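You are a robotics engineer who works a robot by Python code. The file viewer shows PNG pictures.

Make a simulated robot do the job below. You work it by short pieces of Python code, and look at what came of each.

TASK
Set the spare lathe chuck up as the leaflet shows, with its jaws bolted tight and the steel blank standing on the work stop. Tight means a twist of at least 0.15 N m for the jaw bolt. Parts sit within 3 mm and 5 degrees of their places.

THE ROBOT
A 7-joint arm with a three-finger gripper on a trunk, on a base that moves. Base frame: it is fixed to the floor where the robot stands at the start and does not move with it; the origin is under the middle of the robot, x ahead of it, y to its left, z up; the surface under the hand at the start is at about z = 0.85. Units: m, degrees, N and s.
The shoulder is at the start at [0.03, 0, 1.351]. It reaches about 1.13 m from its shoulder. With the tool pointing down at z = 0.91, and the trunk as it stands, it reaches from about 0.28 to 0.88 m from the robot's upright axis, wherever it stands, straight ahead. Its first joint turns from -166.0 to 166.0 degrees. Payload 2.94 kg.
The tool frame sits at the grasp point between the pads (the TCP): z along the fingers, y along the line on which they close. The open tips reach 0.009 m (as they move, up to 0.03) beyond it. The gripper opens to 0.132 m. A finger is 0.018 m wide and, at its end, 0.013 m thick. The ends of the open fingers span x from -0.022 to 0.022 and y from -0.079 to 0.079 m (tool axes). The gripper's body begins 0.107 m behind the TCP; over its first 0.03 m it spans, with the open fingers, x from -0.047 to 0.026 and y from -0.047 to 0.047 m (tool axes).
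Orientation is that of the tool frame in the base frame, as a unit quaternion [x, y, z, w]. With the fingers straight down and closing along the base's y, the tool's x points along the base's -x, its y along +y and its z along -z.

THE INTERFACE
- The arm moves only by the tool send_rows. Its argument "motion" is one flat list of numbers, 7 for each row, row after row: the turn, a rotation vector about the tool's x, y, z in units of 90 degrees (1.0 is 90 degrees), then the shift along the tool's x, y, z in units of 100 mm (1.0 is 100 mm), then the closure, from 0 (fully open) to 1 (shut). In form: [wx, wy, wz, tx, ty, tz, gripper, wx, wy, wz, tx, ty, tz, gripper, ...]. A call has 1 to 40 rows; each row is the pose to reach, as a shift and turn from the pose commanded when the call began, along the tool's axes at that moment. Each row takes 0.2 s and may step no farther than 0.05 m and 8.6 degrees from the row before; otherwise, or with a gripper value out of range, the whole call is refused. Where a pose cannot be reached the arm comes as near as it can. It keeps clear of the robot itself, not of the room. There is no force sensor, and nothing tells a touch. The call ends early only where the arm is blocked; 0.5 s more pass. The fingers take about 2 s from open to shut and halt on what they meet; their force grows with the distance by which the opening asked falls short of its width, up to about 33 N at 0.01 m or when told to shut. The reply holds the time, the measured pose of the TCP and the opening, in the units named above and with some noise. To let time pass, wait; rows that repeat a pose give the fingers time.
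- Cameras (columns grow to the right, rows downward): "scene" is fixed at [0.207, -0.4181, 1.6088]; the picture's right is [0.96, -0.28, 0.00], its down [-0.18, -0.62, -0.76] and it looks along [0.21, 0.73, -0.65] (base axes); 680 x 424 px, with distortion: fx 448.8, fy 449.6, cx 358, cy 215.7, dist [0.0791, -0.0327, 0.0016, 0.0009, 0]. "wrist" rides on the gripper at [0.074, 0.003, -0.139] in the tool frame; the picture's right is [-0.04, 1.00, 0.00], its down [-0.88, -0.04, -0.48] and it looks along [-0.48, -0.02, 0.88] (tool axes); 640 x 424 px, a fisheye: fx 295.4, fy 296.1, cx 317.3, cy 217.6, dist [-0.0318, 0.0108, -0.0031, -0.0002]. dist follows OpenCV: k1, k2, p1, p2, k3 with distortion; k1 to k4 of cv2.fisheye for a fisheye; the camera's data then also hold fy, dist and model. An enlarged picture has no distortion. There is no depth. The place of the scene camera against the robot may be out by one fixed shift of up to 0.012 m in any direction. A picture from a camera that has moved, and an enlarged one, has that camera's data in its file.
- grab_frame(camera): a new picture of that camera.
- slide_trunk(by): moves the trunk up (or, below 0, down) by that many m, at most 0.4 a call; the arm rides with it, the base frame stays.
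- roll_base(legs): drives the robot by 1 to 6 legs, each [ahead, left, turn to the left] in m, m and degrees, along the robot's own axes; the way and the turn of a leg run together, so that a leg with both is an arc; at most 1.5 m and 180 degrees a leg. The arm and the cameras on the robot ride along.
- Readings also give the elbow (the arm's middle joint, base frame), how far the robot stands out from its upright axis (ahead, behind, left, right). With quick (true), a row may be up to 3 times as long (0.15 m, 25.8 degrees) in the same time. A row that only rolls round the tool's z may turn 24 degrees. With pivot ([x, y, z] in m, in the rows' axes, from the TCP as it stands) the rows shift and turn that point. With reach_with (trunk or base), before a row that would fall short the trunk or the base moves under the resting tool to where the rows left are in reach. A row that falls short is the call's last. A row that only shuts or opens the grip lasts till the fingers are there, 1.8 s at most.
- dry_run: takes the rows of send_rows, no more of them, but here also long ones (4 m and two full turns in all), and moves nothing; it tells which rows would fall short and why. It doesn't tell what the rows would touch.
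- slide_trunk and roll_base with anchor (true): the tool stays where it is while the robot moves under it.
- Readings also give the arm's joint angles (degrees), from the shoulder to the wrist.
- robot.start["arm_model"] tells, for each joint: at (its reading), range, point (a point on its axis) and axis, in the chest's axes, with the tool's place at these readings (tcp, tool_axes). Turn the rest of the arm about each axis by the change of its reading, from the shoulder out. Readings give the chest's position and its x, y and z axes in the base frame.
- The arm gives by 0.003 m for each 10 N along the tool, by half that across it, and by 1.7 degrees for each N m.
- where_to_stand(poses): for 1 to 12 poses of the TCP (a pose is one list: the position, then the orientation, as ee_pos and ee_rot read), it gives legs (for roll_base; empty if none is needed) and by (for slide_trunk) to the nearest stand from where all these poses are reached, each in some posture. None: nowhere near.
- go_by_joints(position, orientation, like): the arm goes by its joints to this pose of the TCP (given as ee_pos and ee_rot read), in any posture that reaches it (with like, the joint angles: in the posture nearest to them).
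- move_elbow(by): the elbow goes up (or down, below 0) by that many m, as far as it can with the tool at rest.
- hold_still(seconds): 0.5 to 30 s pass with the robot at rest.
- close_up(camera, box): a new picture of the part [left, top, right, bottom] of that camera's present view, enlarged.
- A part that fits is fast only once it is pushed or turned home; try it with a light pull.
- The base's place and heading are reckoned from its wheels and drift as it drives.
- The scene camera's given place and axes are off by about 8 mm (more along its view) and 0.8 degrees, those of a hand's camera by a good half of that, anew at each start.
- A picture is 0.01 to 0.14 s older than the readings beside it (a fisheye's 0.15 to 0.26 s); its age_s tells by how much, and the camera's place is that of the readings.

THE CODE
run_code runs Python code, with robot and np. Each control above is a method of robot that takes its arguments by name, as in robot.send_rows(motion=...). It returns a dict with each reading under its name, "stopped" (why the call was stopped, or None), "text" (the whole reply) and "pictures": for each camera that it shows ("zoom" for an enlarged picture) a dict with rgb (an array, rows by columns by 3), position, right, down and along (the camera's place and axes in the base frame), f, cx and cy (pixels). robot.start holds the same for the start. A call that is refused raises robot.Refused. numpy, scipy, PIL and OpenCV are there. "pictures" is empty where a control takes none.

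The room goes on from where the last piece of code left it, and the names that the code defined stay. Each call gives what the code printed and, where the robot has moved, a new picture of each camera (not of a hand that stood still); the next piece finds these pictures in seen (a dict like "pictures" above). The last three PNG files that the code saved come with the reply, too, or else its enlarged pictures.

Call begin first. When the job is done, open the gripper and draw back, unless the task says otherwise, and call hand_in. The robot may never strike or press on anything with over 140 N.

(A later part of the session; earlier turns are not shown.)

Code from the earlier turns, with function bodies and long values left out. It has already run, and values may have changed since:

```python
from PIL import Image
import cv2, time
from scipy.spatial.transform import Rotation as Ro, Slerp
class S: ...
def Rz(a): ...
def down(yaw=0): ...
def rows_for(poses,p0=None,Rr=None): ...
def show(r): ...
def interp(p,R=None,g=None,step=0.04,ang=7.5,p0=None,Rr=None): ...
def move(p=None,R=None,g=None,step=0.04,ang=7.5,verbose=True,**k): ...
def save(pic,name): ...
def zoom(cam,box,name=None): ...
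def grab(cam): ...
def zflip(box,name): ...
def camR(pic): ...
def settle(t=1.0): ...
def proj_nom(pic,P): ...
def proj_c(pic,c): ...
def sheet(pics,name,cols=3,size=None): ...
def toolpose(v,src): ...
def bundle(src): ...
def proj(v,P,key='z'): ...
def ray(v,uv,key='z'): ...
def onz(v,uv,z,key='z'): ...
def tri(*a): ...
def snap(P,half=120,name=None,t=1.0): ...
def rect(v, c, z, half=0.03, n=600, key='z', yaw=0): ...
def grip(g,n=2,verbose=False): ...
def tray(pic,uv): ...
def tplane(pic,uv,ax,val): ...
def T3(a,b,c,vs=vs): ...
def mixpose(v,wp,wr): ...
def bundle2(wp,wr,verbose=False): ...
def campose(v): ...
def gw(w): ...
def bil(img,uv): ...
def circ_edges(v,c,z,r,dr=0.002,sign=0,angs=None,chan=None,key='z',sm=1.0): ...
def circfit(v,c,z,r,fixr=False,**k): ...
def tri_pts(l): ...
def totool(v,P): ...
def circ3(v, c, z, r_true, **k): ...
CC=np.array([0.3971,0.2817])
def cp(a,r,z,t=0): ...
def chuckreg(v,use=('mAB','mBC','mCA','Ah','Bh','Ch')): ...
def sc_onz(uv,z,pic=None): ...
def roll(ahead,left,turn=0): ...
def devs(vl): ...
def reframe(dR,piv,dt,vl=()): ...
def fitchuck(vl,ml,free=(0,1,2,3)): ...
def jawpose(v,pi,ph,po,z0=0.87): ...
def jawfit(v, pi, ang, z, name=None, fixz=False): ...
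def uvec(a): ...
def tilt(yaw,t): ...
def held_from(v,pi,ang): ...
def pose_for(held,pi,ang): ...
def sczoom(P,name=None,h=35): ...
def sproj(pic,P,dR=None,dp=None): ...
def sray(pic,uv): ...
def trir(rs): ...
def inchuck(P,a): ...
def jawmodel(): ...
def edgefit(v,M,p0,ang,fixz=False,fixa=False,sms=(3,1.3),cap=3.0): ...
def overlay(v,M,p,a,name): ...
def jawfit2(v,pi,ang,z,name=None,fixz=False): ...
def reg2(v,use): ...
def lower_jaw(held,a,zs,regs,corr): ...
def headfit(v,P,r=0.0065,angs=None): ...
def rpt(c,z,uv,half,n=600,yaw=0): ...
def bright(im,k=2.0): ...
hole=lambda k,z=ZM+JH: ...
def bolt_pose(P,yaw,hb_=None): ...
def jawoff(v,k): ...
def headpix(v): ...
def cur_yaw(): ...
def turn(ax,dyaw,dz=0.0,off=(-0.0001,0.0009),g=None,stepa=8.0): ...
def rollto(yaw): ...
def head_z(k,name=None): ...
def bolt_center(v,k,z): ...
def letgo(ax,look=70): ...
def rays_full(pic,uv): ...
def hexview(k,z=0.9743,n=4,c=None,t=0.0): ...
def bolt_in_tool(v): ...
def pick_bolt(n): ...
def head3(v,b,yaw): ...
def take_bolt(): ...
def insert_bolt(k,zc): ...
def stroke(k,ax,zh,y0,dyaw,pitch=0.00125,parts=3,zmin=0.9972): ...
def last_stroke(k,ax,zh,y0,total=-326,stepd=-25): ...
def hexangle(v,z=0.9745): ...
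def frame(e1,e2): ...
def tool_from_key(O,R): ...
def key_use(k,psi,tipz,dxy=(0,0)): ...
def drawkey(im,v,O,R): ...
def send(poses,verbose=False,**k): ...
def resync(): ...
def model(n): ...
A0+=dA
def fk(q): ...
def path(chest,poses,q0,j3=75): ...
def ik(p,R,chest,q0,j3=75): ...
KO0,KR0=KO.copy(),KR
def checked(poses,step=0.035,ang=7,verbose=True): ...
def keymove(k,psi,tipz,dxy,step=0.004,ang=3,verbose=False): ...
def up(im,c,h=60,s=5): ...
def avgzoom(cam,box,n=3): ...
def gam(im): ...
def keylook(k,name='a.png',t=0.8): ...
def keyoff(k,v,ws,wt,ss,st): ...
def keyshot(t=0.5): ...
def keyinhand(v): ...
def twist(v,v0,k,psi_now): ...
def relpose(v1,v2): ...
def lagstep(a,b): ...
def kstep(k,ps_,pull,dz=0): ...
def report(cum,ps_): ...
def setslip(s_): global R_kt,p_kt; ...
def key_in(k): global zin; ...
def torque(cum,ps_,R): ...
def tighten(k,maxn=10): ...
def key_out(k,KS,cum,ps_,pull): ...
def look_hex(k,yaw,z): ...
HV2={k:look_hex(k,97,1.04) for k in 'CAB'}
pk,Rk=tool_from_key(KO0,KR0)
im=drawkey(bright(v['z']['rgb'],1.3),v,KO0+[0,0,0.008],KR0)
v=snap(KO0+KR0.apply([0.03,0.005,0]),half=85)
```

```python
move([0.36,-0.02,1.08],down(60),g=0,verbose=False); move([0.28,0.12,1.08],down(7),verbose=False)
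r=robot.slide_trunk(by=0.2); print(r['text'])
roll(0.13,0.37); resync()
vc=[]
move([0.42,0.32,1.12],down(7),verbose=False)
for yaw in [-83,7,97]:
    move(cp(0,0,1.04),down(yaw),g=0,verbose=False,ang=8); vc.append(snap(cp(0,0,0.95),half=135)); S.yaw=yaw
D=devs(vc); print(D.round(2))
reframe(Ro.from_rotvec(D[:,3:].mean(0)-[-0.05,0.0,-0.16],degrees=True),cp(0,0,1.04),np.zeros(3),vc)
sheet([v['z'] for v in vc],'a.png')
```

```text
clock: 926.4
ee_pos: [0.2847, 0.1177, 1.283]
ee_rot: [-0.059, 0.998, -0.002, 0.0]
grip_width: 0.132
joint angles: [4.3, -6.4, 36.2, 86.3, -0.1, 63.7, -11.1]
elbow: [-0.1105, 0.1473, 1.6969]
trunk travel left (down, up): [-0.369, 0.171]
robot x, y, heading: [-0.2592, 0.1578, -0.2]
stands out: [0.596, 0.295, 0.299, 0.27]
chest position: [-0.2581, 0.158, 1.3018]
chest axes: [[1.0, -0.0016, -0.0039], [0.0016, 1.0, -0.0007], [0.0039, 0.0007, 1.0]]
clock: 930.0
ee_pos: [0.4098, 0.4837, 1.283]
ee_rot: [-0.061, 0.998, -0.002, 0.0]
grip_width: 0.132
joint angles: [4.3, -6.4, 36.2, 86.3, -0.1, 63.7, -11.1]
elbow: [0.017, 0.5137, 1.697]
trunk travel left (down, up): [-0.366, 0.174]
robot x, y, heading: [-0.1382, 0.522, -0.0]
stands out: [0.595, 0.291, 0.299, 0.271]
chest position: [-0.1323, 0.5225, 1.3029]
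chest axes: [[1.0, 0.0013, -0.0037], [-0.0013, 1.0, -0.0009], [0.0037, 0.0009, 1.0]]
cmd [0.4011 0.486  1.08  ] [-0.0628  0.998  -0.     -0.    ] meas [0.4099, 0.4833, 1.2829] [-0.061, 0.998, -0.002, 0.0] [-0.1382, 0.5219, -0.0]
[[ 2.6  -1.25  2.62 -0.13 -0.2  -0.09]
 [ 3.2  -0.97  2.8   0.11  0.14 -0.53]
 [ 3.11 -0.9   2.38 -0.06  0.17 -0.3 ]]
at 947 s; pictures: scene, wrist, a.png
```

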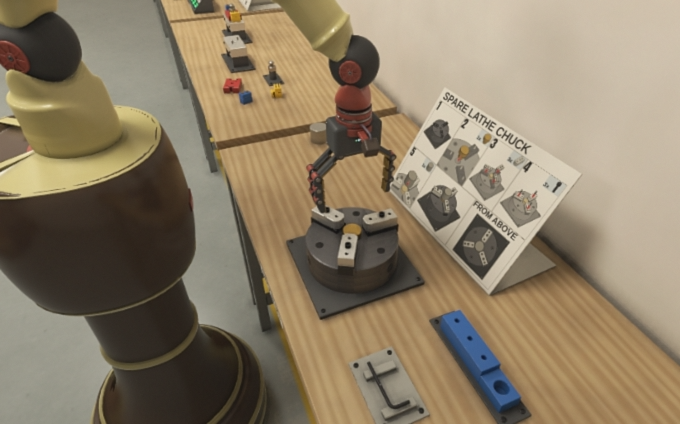

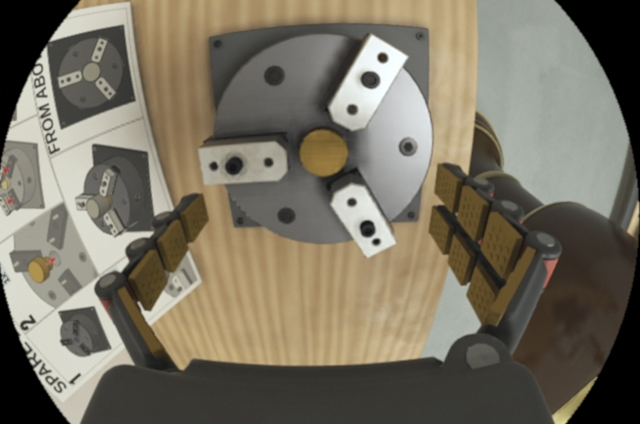

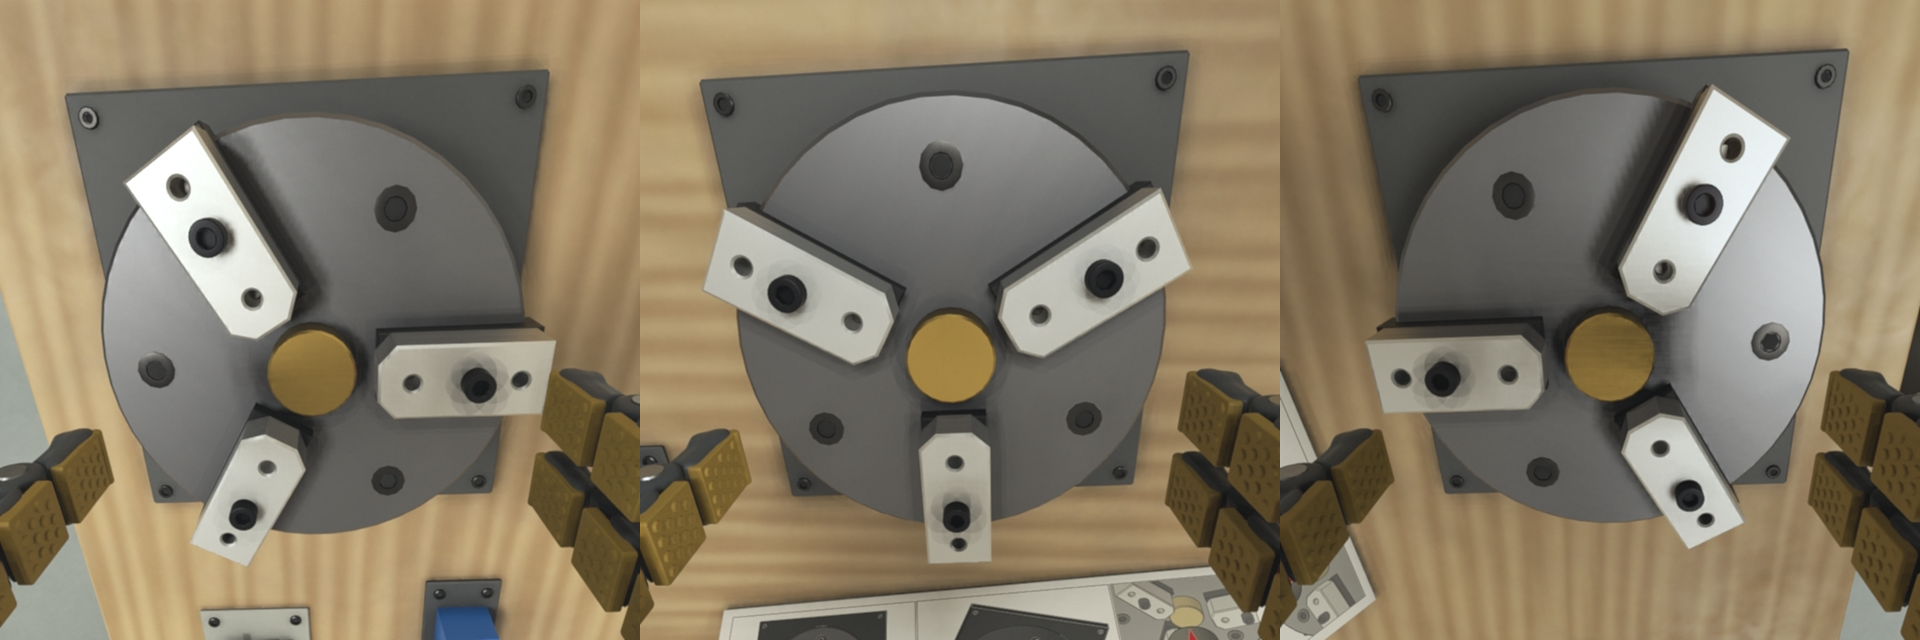

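```python
man=[dict(mAB=(396,208),mBC=(156,370),mCA=(388,481),jAi=(412,383),jAo=(521,379),jBi=(252,298),jBo=(178,187),jCi=(267,467),jCo=(229,539)),
dict(mAB=(1084,418),mBC=(941,166),mCA=(826,428),jAi=(955,462),jAo=(959,544),jBi=(1040,314),jBo=(1148,247),jCi=(853,321),jCo=(742,266)),
dict(mAB=(1542,472),mBC=(1770,341),mCA=(1513,195),jAi=(1508,374),jAo=(1402,378),jBi=(1660,448),jBo=(1706,519),jCi=(1664,271),jCo=(1732,148))]
for v,m in zip(vc,man): fitchuck([v],[m])
y=fitchuck(vc,man)
reframe(Ro.identity(),[0,0,0],-y[:3],vc); dA=np.degrees(y[3]); OFF=devs(vc)[:,:3].mean(0)/1000
A0+=dA; JA={'A':A0,'B':A0+120,'C':A0-120}
res=[circfit(v,CC,0.950,0.0198,sign=-1,chan=[0.6,0.6,-0.6]) for v in vc]; print('stop',tri_pts([(v,r[0]) for v,r in zip(vc,res)]))
BL=np.array([0.4446,0.8283,0.889])
move([0.42,0.5,1.08],down(60),verbose=False)
vbs=[]
for yaw in (97,-23):
    move([BL[0],BL[1],1.0 if not vbs else 0.97],down(yaw),verbose=False,ang=8); move([BL[0],BL[1],0.97],verbose=False); vbs.append(snap(BL,half=80)); S.yaw=yaw
sheet([v['z'] for v in vbs],'a.png',cols=2)
```

```text
d mm [-3.77 -4.14 -0.44] deg -0.02 rms 0.6
d mm [-3.75 -4.01 -0.36] deg -0.09 rms 0.64
d mm [-3.69 -4.77 -0.65] deg -0.05 rms 0.65
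d mm [-3.71 -4.34 -0.81] deg -0.06 rms 0.84
stop (array([0.3974, 0.282 , 0.9491]), [np.float64(0.47), np.float64(0.53), np.float64(0.37)])
at 958 s; pictures: scene, wrist, a.png
```

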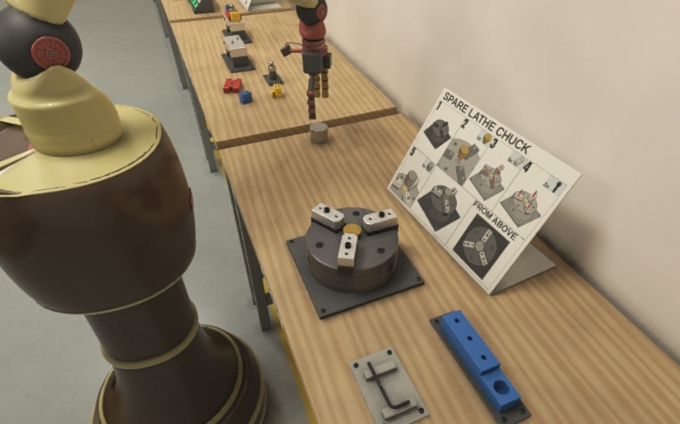

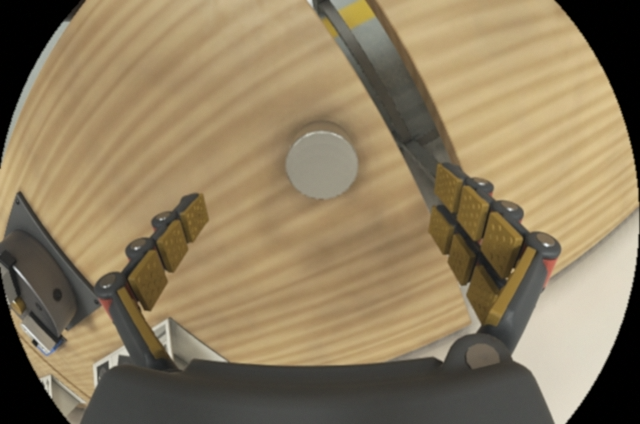

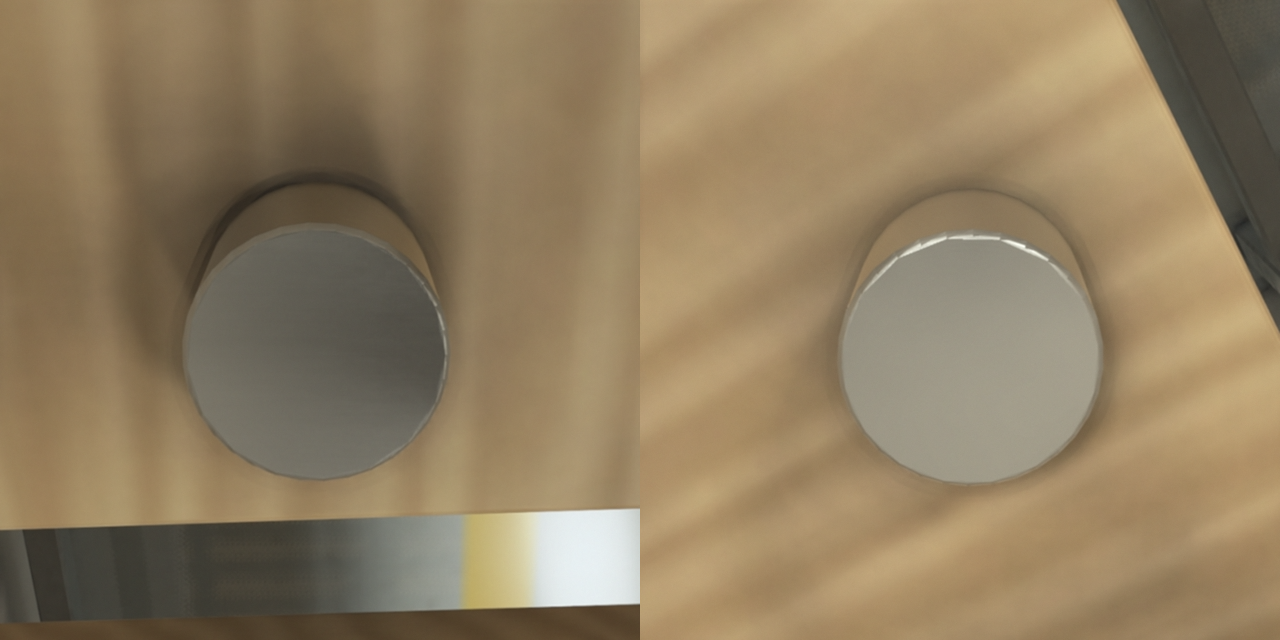

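```python
sheet([vbs[0]['z'],vbs[1]['z']],'b0.png',cols=2,size=800)
sheet([vbs[0]['full'],vbs[1]['full']],'b1.png',cols=2)
for v in vbs: print(v['cmd'][0], proj(v,BL), v['z']['rgb'].shape)
```

```text
[0.4446 0.8283 0.97  ] [[322.8878 347.555 ]] (640, 640, 3)
[0.4446 0.8283 0.97  ] [[321.6775 347.5475]] (640, 640, 3)
at 958 s; pictures: b0.png, b1.png
```

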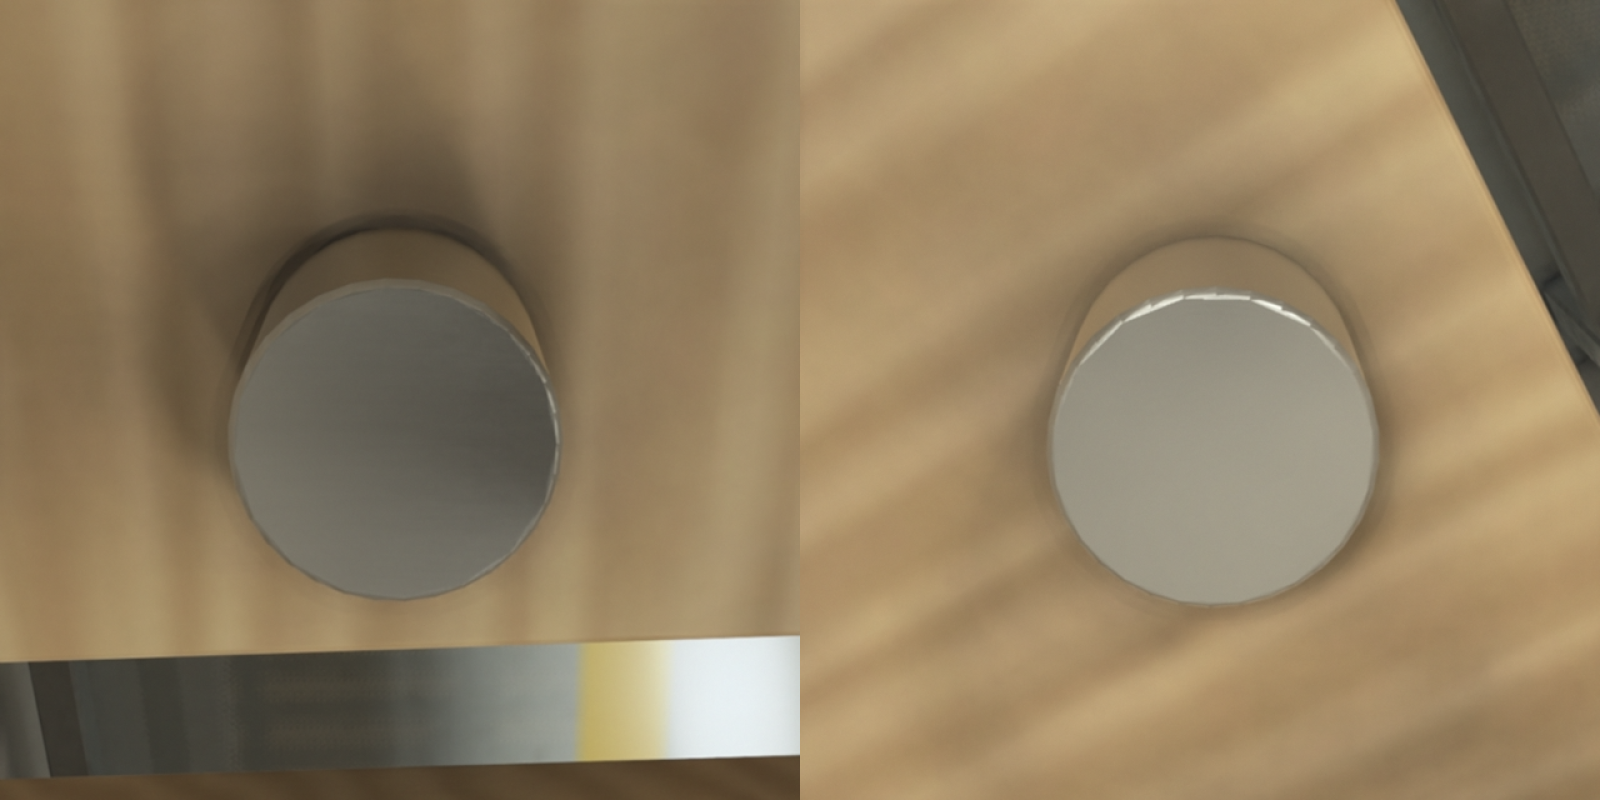

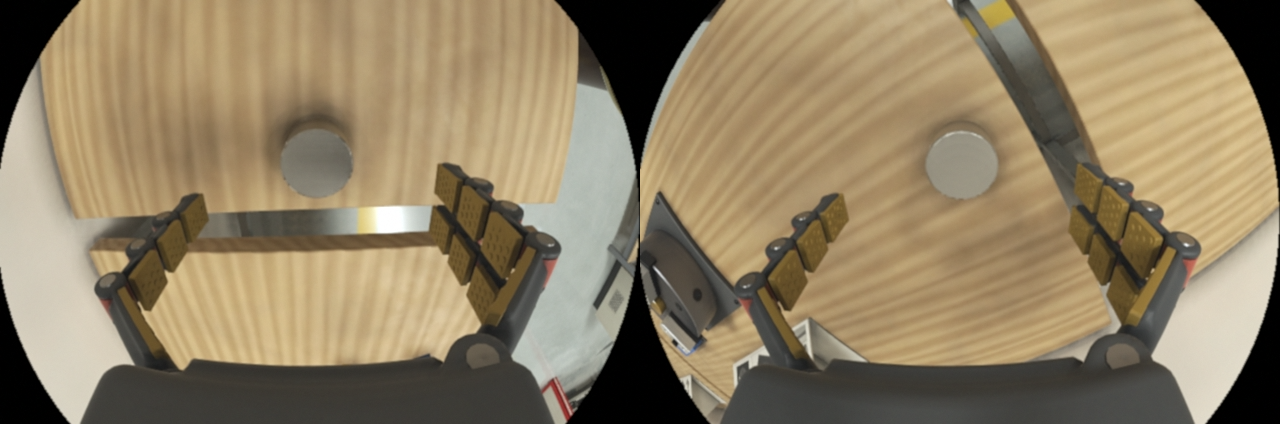

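```python
z=0.889
for it in range(3):
    Xs=[]
    for v,uv in zip(vbs,[(315,352),(331,358)]):
        c=onz(v,uv,z)
        X,r,e=circfit(v,c,z,0.028,dr=0.003,sign=1,chan=(1,0,-1))
        Xs.append((v,X)); print(X.round(4),round(r*1000,2),round(e,2))
    T=tri_pts(Xs); print('tri',T)
    Xb=T[0] if isinstance(T,tuple) else T
    z=Xb[2]
ims=[]
for v,X in Xs:
    im=v['z']['rgb'].copy()
    a=np.radians(np.arange(0,360,10))
    for zz,col in((z,(255,0,0)),(0.849,(0,255,0))):
        for u in proj(v,np.c_[Xb[0]+r*np.cos(a),Xb[1]+r*np.sin(a),np.full(len(a),zz)]): cv2.circle(im,(int(round(u[0])),int(round(u[1]))),1,col,-1)
    ims.append(cv2.resize(im[140:520,130:510],(900,900),interpolation=cv2.INTER_CUBIC))
sheet(ims,'b0.png',cols=2)
```

```text
[0.4454 0.8313 0.889 ] 28.66 0.27
[0.4488 0.8284 0.889 ] 28.96 0.06
tri (array([0.446 , 0.8291, 0.8964]), [np.float64(0.55), np.float64(0.55)])
[0.4457 0.8291 0.8964] 27.59 0.18
[0.4465 0.8294 0.8964] 27.99 0.07
tri (array([0.446 , 0.8293, 0.8968]), [np.float64(0.42), np.float64(0.42)])
[0.4461 0.8284 0.8968] 28.09 0.07
[0.4464 0.8295 0.8968] 27.95 0.08
tri (array([0.4464, 0.8291, 0.8955]), [np.float64(0.42), np.float64(0.42)])
at 958 s; pictures: b0.png
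```

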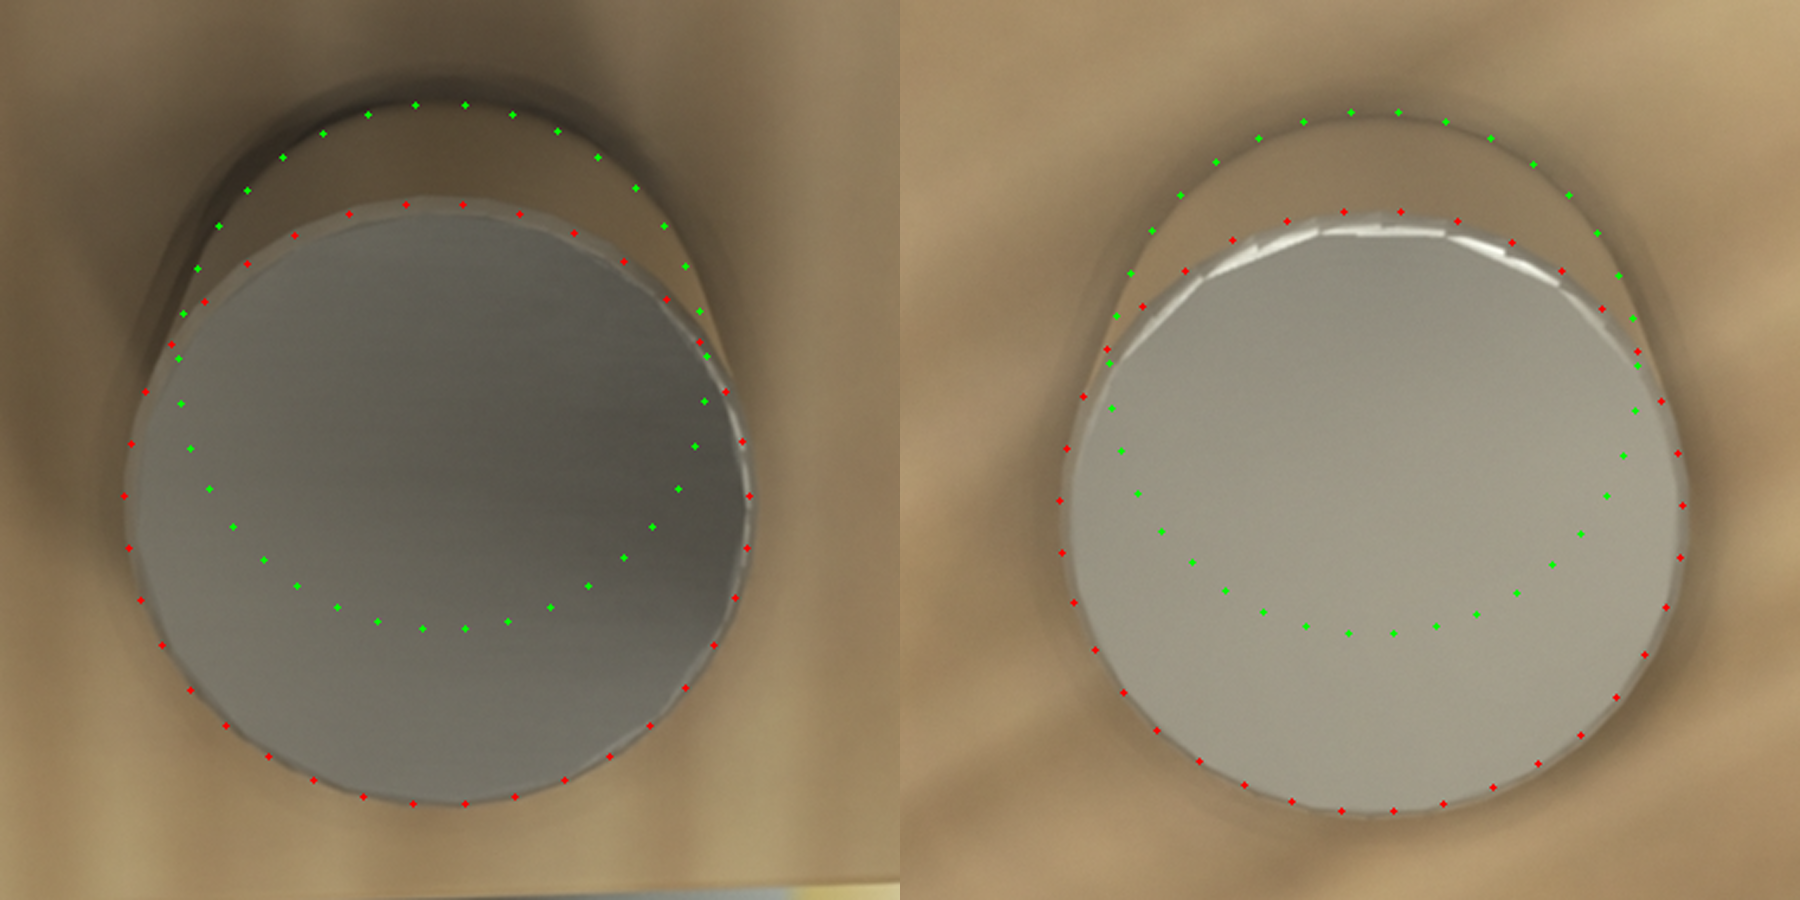

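```python
BL=np.array([0.4463,0.8291,0.896])
move(np.array([BL[0],BL[1],0.97]),g=gw(0.080),verbose=False); grip(gw(0.080),4)
move(np.array([BL[0],BL[1],0.938]),step=0.01)
vb2=snap(BL,70,'b0.png')
X,r,e=circfit(vb2,BL,BL[2],0.028,dr=0.002,sign=1,chan=(1,0,-1)); print(X,r,e)
print(circ3(vb2,BL,BL[2],0.028,dr=0.002,sign=1,chan=(1,0,-1)))
print(devs([vb2]))
```

```text
t 961.8 pos [0.4451, 0.8223, 0.9383] rot [0.198, 0.98, -0.003, -0.001] w 0.0798 stop None J [-28.6, 31.1, 41.3, 70.5, -0.2, 37.1, 51.7]
[0.4467 0.8296 0.896 ] 0.02809425126811249 0.07449341559856437
(array([0.4465, 0.8297, 0.8966]), np.float64(0.02809425126811249), np.float64(0.07449341559856437))
[[-0.8334 -6.4172 -0.3977 -0.322   0.1583  0.1871]]
at 963 s; pictures: scene, wrist, b0.png
```

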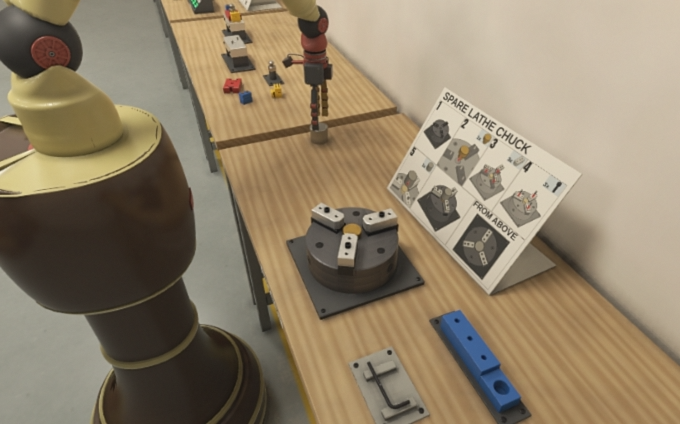

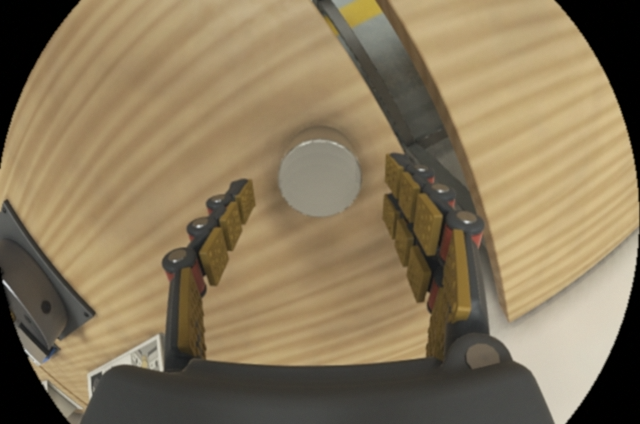

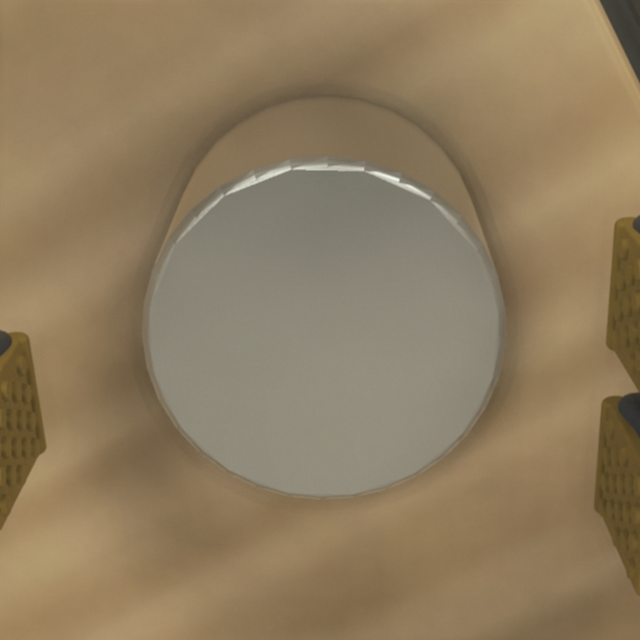

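```python
print(devs(vbs).round(2))
BL=np.array([0.4465,0.8295,0.896])
move(np.array([BL[0],BL[1],0.903]),step=0.006)
grip(gw(0.062),3,True)
vb3=snap(BL,80,'b0.png',t=0.5)
print(circ3(vb3,BL,BL[2],0.028,dr=0.002,sign=1,chan=(1,0,-1),angs=np.r_[np.arange(110,205,5),np.arange(290,385,5)]))
print(devs([vb3]).round(2))
sczoom(BL,'b1.png',h=30);
```

```text
[[ 0.24 -4.52 -0.67  0.06  0.15 -0.23]
 [-0.11 -5.53  0.48 -0.34  0.04  0.12]]
t 964.4 pos [0.4465, 0.8229, 0.9045] rot [0.198, 0.98, -0.003, -0.001] w 0.0798 stop None J [-28.7, 34.7, 41.9, 68.6, -0.2, 34.8, 51.8]
t 965.8 pos [0.4458, 0.8227, 0.9028] rot [0.198, 0.98, 0.0, 0.002] w 0.0619 stop None J [-28.7, 34.1, 42.3, 69.1, -0.3, 33.8, 51.8]
(array([0.447 , 0.83  , 0.8963]), np.float64(0.028062259277220537), np.float64(0.05509846236531786))
[[-0.58 -6.51  0.09 -0.04 -0.27  0.13]]
at 966 s; pictures: scene, wrist, b0.png, b1.png
```

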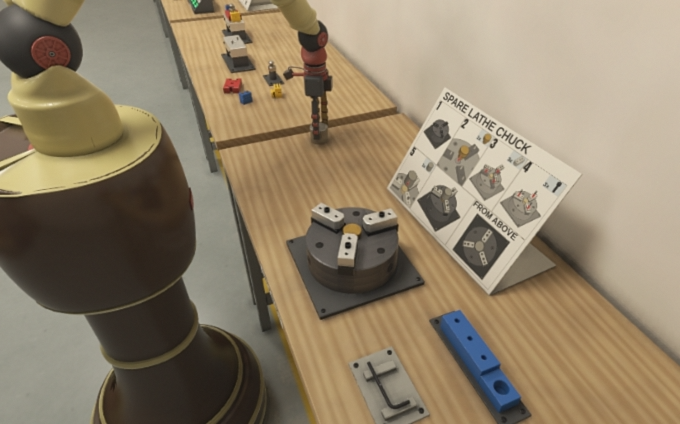

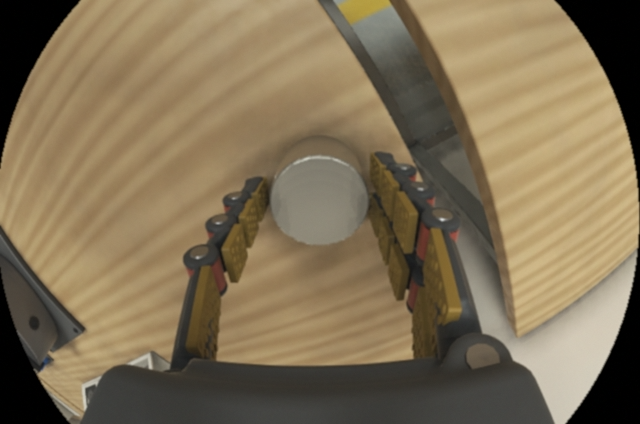

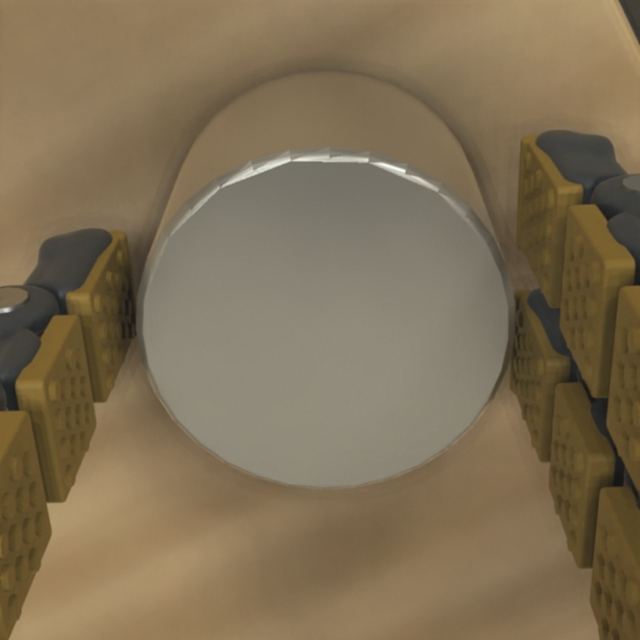

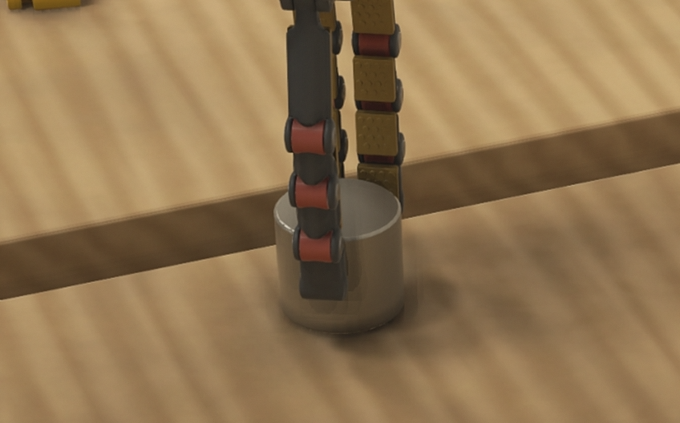

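```python
move(np.array([0.4468,0.8297,0.903]),verbose=False)
grip(gw(0.052),3,True)
grip(gw(0.042),5,True)
angs_b=np.r_[np.arange(110,205,5),np.arange(290,385,5)]
vb4=snap(BL,80,None,t=0.6)
X4=circ3(vb4,BL,BL[2],0.028,dr=0.002,sign=1,chan=(1,0,-1),angs=angs_b); print(X4,totool(vb4,X4[0]))
move(S.p+[0,0,0.015],step=0.004)
vb5=snap(BL+[0,0,0.015],80,None,t=1.5)
X5=circ3(vb5,BL,BL[2]+0.015,0.028,dr=0.002,sign=1,chan=(1,0,-1),angs=angs_b); print(X5,totool(vb5,X5[0]))
print(devs([vb4,vb5]).round(2))
sheet([vb4['z'],vb5['z']],'b0.png',cols=2)
sczoom(BL,'b1.png',h=30);
```

```text
t 968.0 pos [0.4457, 0.8224, 0.9042] rot [0.199, 0.98, -0.001, 0.001] w 0.0546 stop None J [-28.7, 34.4, 42.1, 68.8, -0.5, 34.3, 52.0]
t 969.8 pos [0.4457, 0.8225, 0.9042] rot [0.199, 0.98, -0.002, 0.001] w 0.0543 stop None J [-28.7, 34.4, 42.0, 68.9, -0.6, 34.4, 52.2]
(array([0.4465, 0.8299, 0.896 ]), np.float64(0.02800631957503234), np.float64(0.04564636073485506)) [0.0004 0.0001 0.007 ]
t 971.7 pos [0.4472, 0.825, 0.9178] rot [0.199, 0.98, -0.003, 0.001] w 0.0543 stop None J [-28.7, 32.8, 41.8, 69.9, -0.5, 35.2, 52.1]
(array([0.4464, 0.83  , 0.9112]), np.float64(0.02804350841099426), np.float64(0.048661769913489056)) [0.0005 0.0001 0.0068]
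[[-1.15 -6.78  0.7  -0.28 -0.1   0.09]
 [-0.03 -5.3  -0.07 -0.29 -0.13  0.11]]
at 973 s; pictures: scene, wrist, b0.png, b1.png
```

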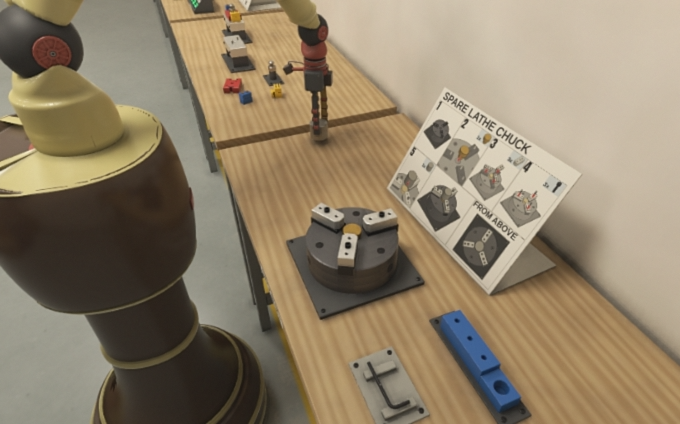

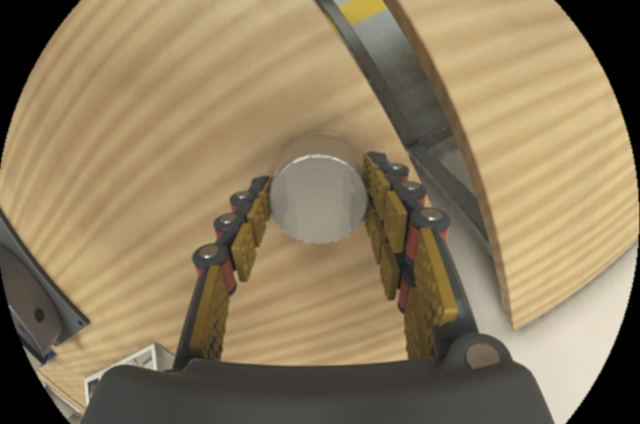

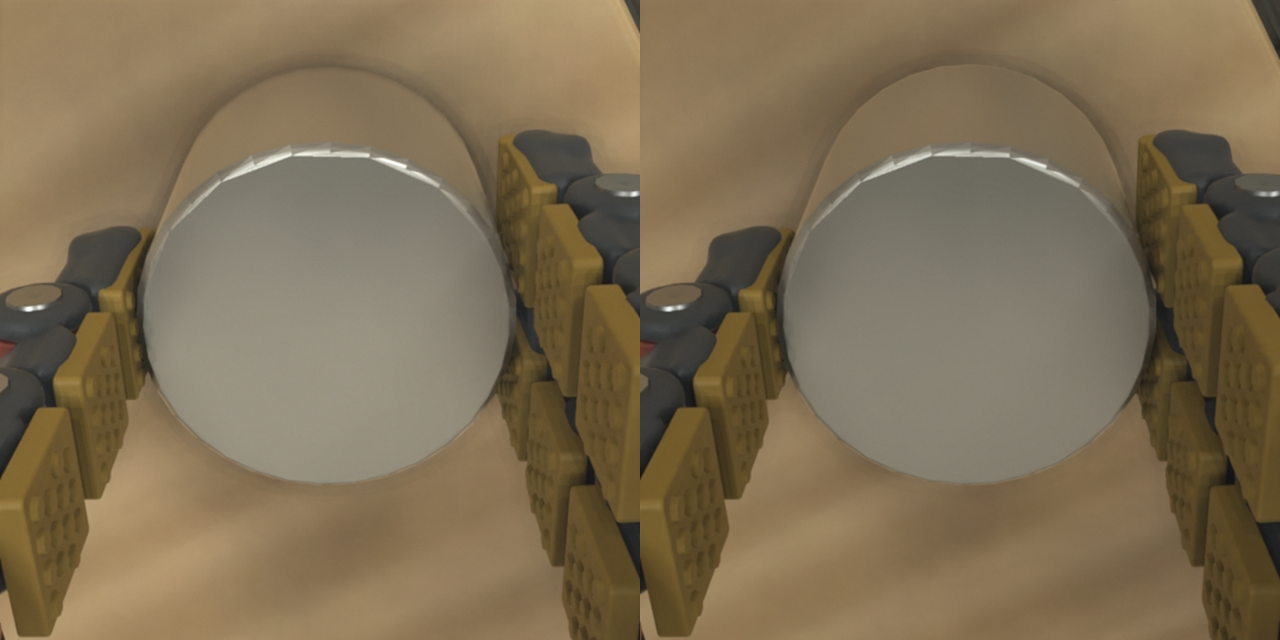

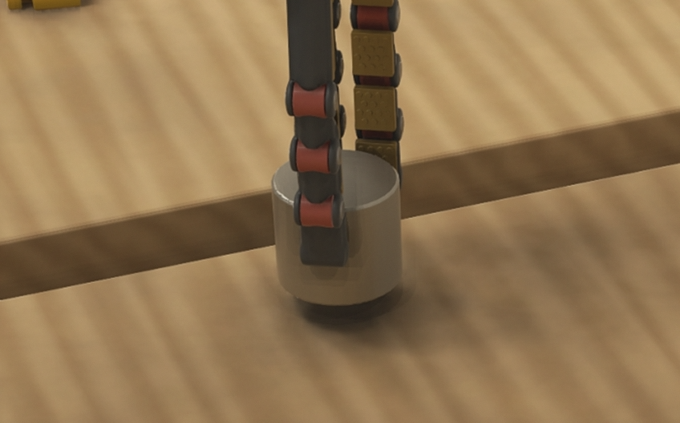

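```python
move(np.array([S.p[0],S.p[1],1.075]),step=0.02)
ps=[(np.array([CC[0],CC[1],1.075]),S.R)]
r=robot.dry_run(motion=rows([(np.array([CC[0],CC[1],1.075]),S.R,S.g)])) if 'rows' in globals() else None
print(r['text'][:500] if r else None)
```

```text
t 975.3 pos [0.4458, 0.8233, 1.0751] rot [0.198, 0.98, -0.003, 0.001] w 0.0543 stop None J [-28.7, 19.6, 36.8, 74.9, -0.4, 48.4, 51.9]
None
at 975 s; pictures: scene, wrist
```

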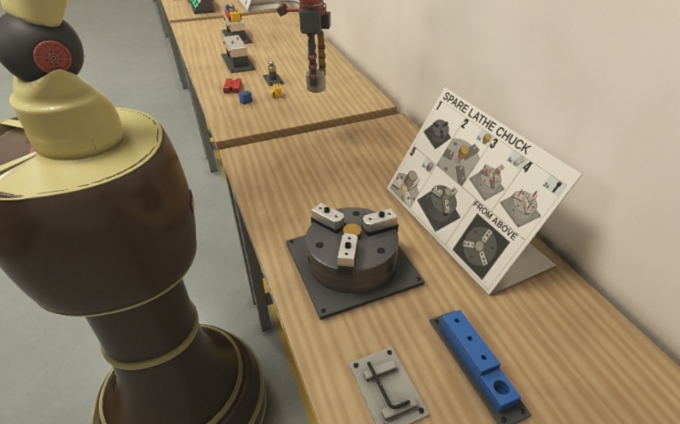

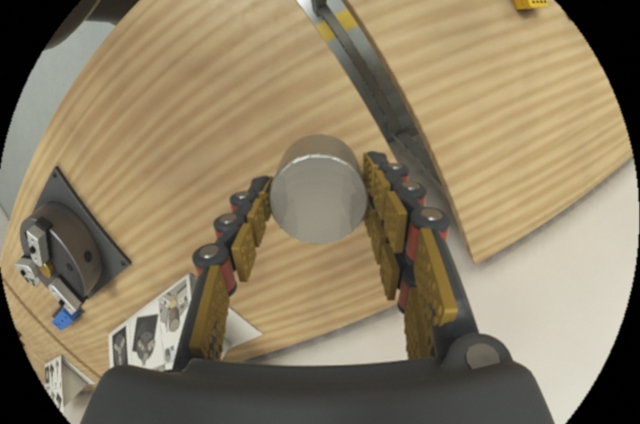

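```python
checked([(np.array([CC[0],CC[1],1.075]),S.R)],step=0.025)
C3=np.array([CC[0],CC[1],0.96])
vc0=snap(C3,110,'b0.png',t=1.0)
def blank_in(v):
    p,R=mixpose(v,(0,0),(.5,.5)); P=p+R.apply([0.0005,0.0001,0.0069])
    X=circ3(v,P,P[2],0.028,dr=0.0015,sign=0,angs=np.r_[np.arange(110,205,5),np.arange(290,385,5)])
    return X[0],totool(v,X[0]),X[2]
print(blank_in(vc0)); print(devs([vc0]).round(2))
sczoom(C3+[0,0,0.04],'b1.png',h=60);
```

```text
t 981.2 pos [0.3948, 0.2744, 1.0759] rot [0.198, 0.98, -0.002, 0.002] w 0.0543 stop None J [26.2, 10.2, 40.0, 86.7, -0.2, 42.6, -3.2]
(array([0.4002, 0.2805, 1.062 ]), array([-0.0033,  0.0001,  0.013 ]), np.float64(0.2027070496235014))
[[-1.56 -7.01  0.41 -0.26 -0.17  0.13]]
at 982 s; pictures: scene, wrist, b0.png, b1.png
```

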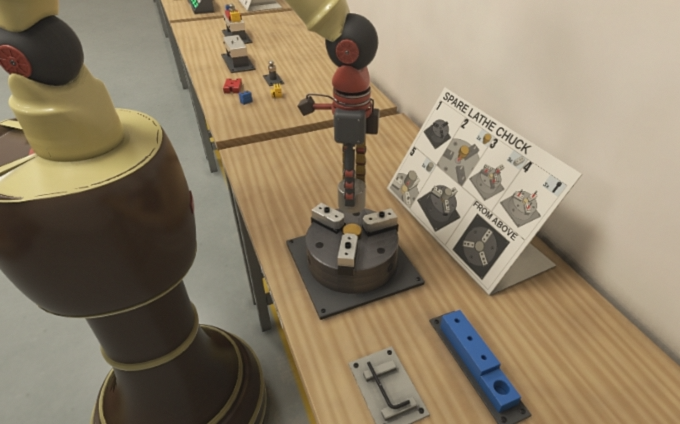

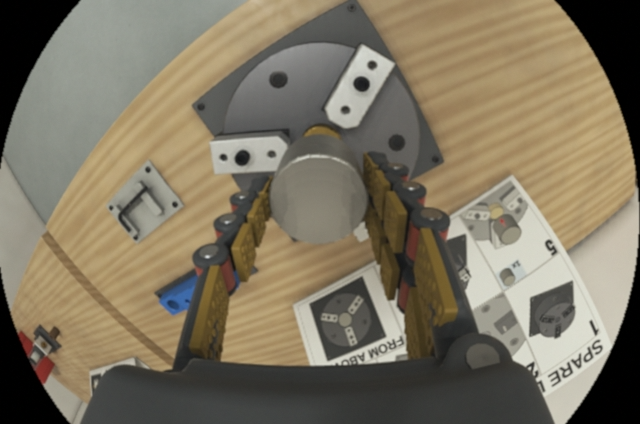

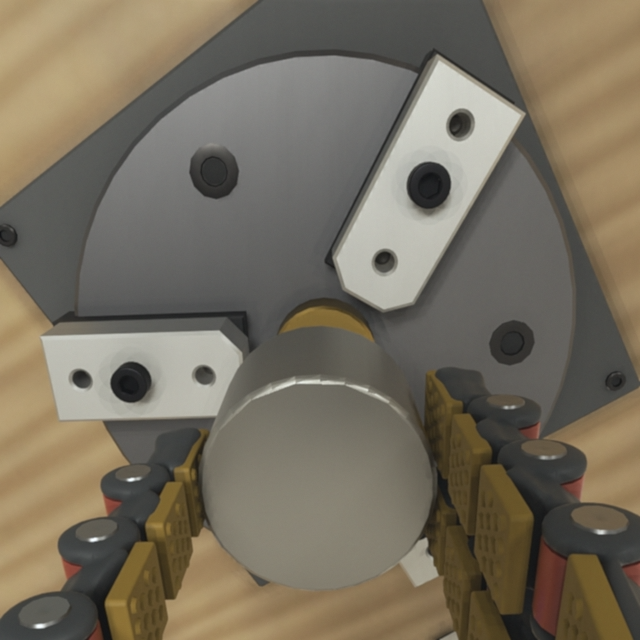

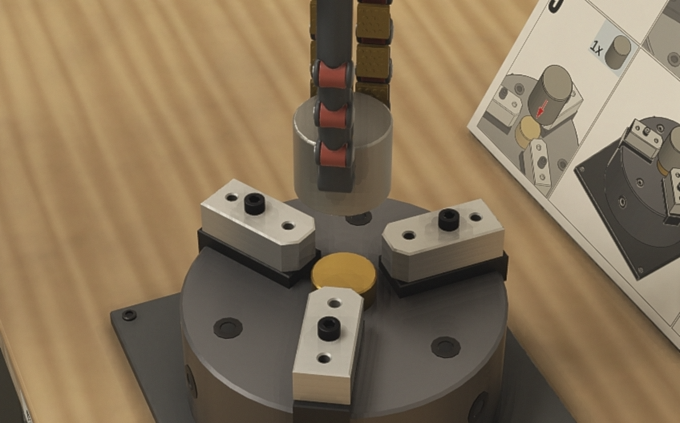

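```python
move(np.array([CC[0],CC[1],1.026]),step=0.01)
vc1=snap(C3+[-0.01,0.005,0],115,'b0.png',t=1.0)
print(devs([vc1]).round(2))
o=reg2(vc1,('mBC',))
for k in 'BC':
    P=model('j'+k+'i')
    try: jawfit2(vc1,P,JA[k],P[2],None,True); print('   model',P,JA[k])
    except Exception as e: print(e)
o=reg2(vc1,('jBi','jBo','jCo'))
vz=snap(S.p-[0,0,0.007],80,None,t=0)
sheet([vb5['z'],vz['z']],'b1.png',cols=2)
sczoom(C3+[0,0,0.02],'b2.png',h=35);
```

```text
t 984.0 pos [0.3961, 0.2762, 1.027] rot [0.198, 0.98, -0.002, 0.002] w 0.0543 stop None J [26.2, 13.9, 42.1, 85.6, -0.1, 37.8, -3.2]
[[-1.11 -5.41  1.   -0.2  -0.15  0.14]]
   mBC [0.7  0.57] 8.89 0.09
jaw [0.3721 0.317  0.9663] ang 126.95 score 1.517 tool [0.037  0.023  0.0595]
   model [0.3709 0.3163 0.9663] 127.07556791536928
jaw [0.3804 0.2419 0.9663] ang -112.25 score 1.156 tool [ 0.0001 -0.0431  0.0598]
   model [0.3802 0.2417 0.9663] -112.92443208463072
   jBi [0.79 0.67] 1.63 0.18
   jBo [0.59 0.02] 1.75 0.26
   jCo [1.09 0.42] 1.23 0.12
at 985 s; pictures: scene, wrist, b0.png, b1.png, b2.png
```

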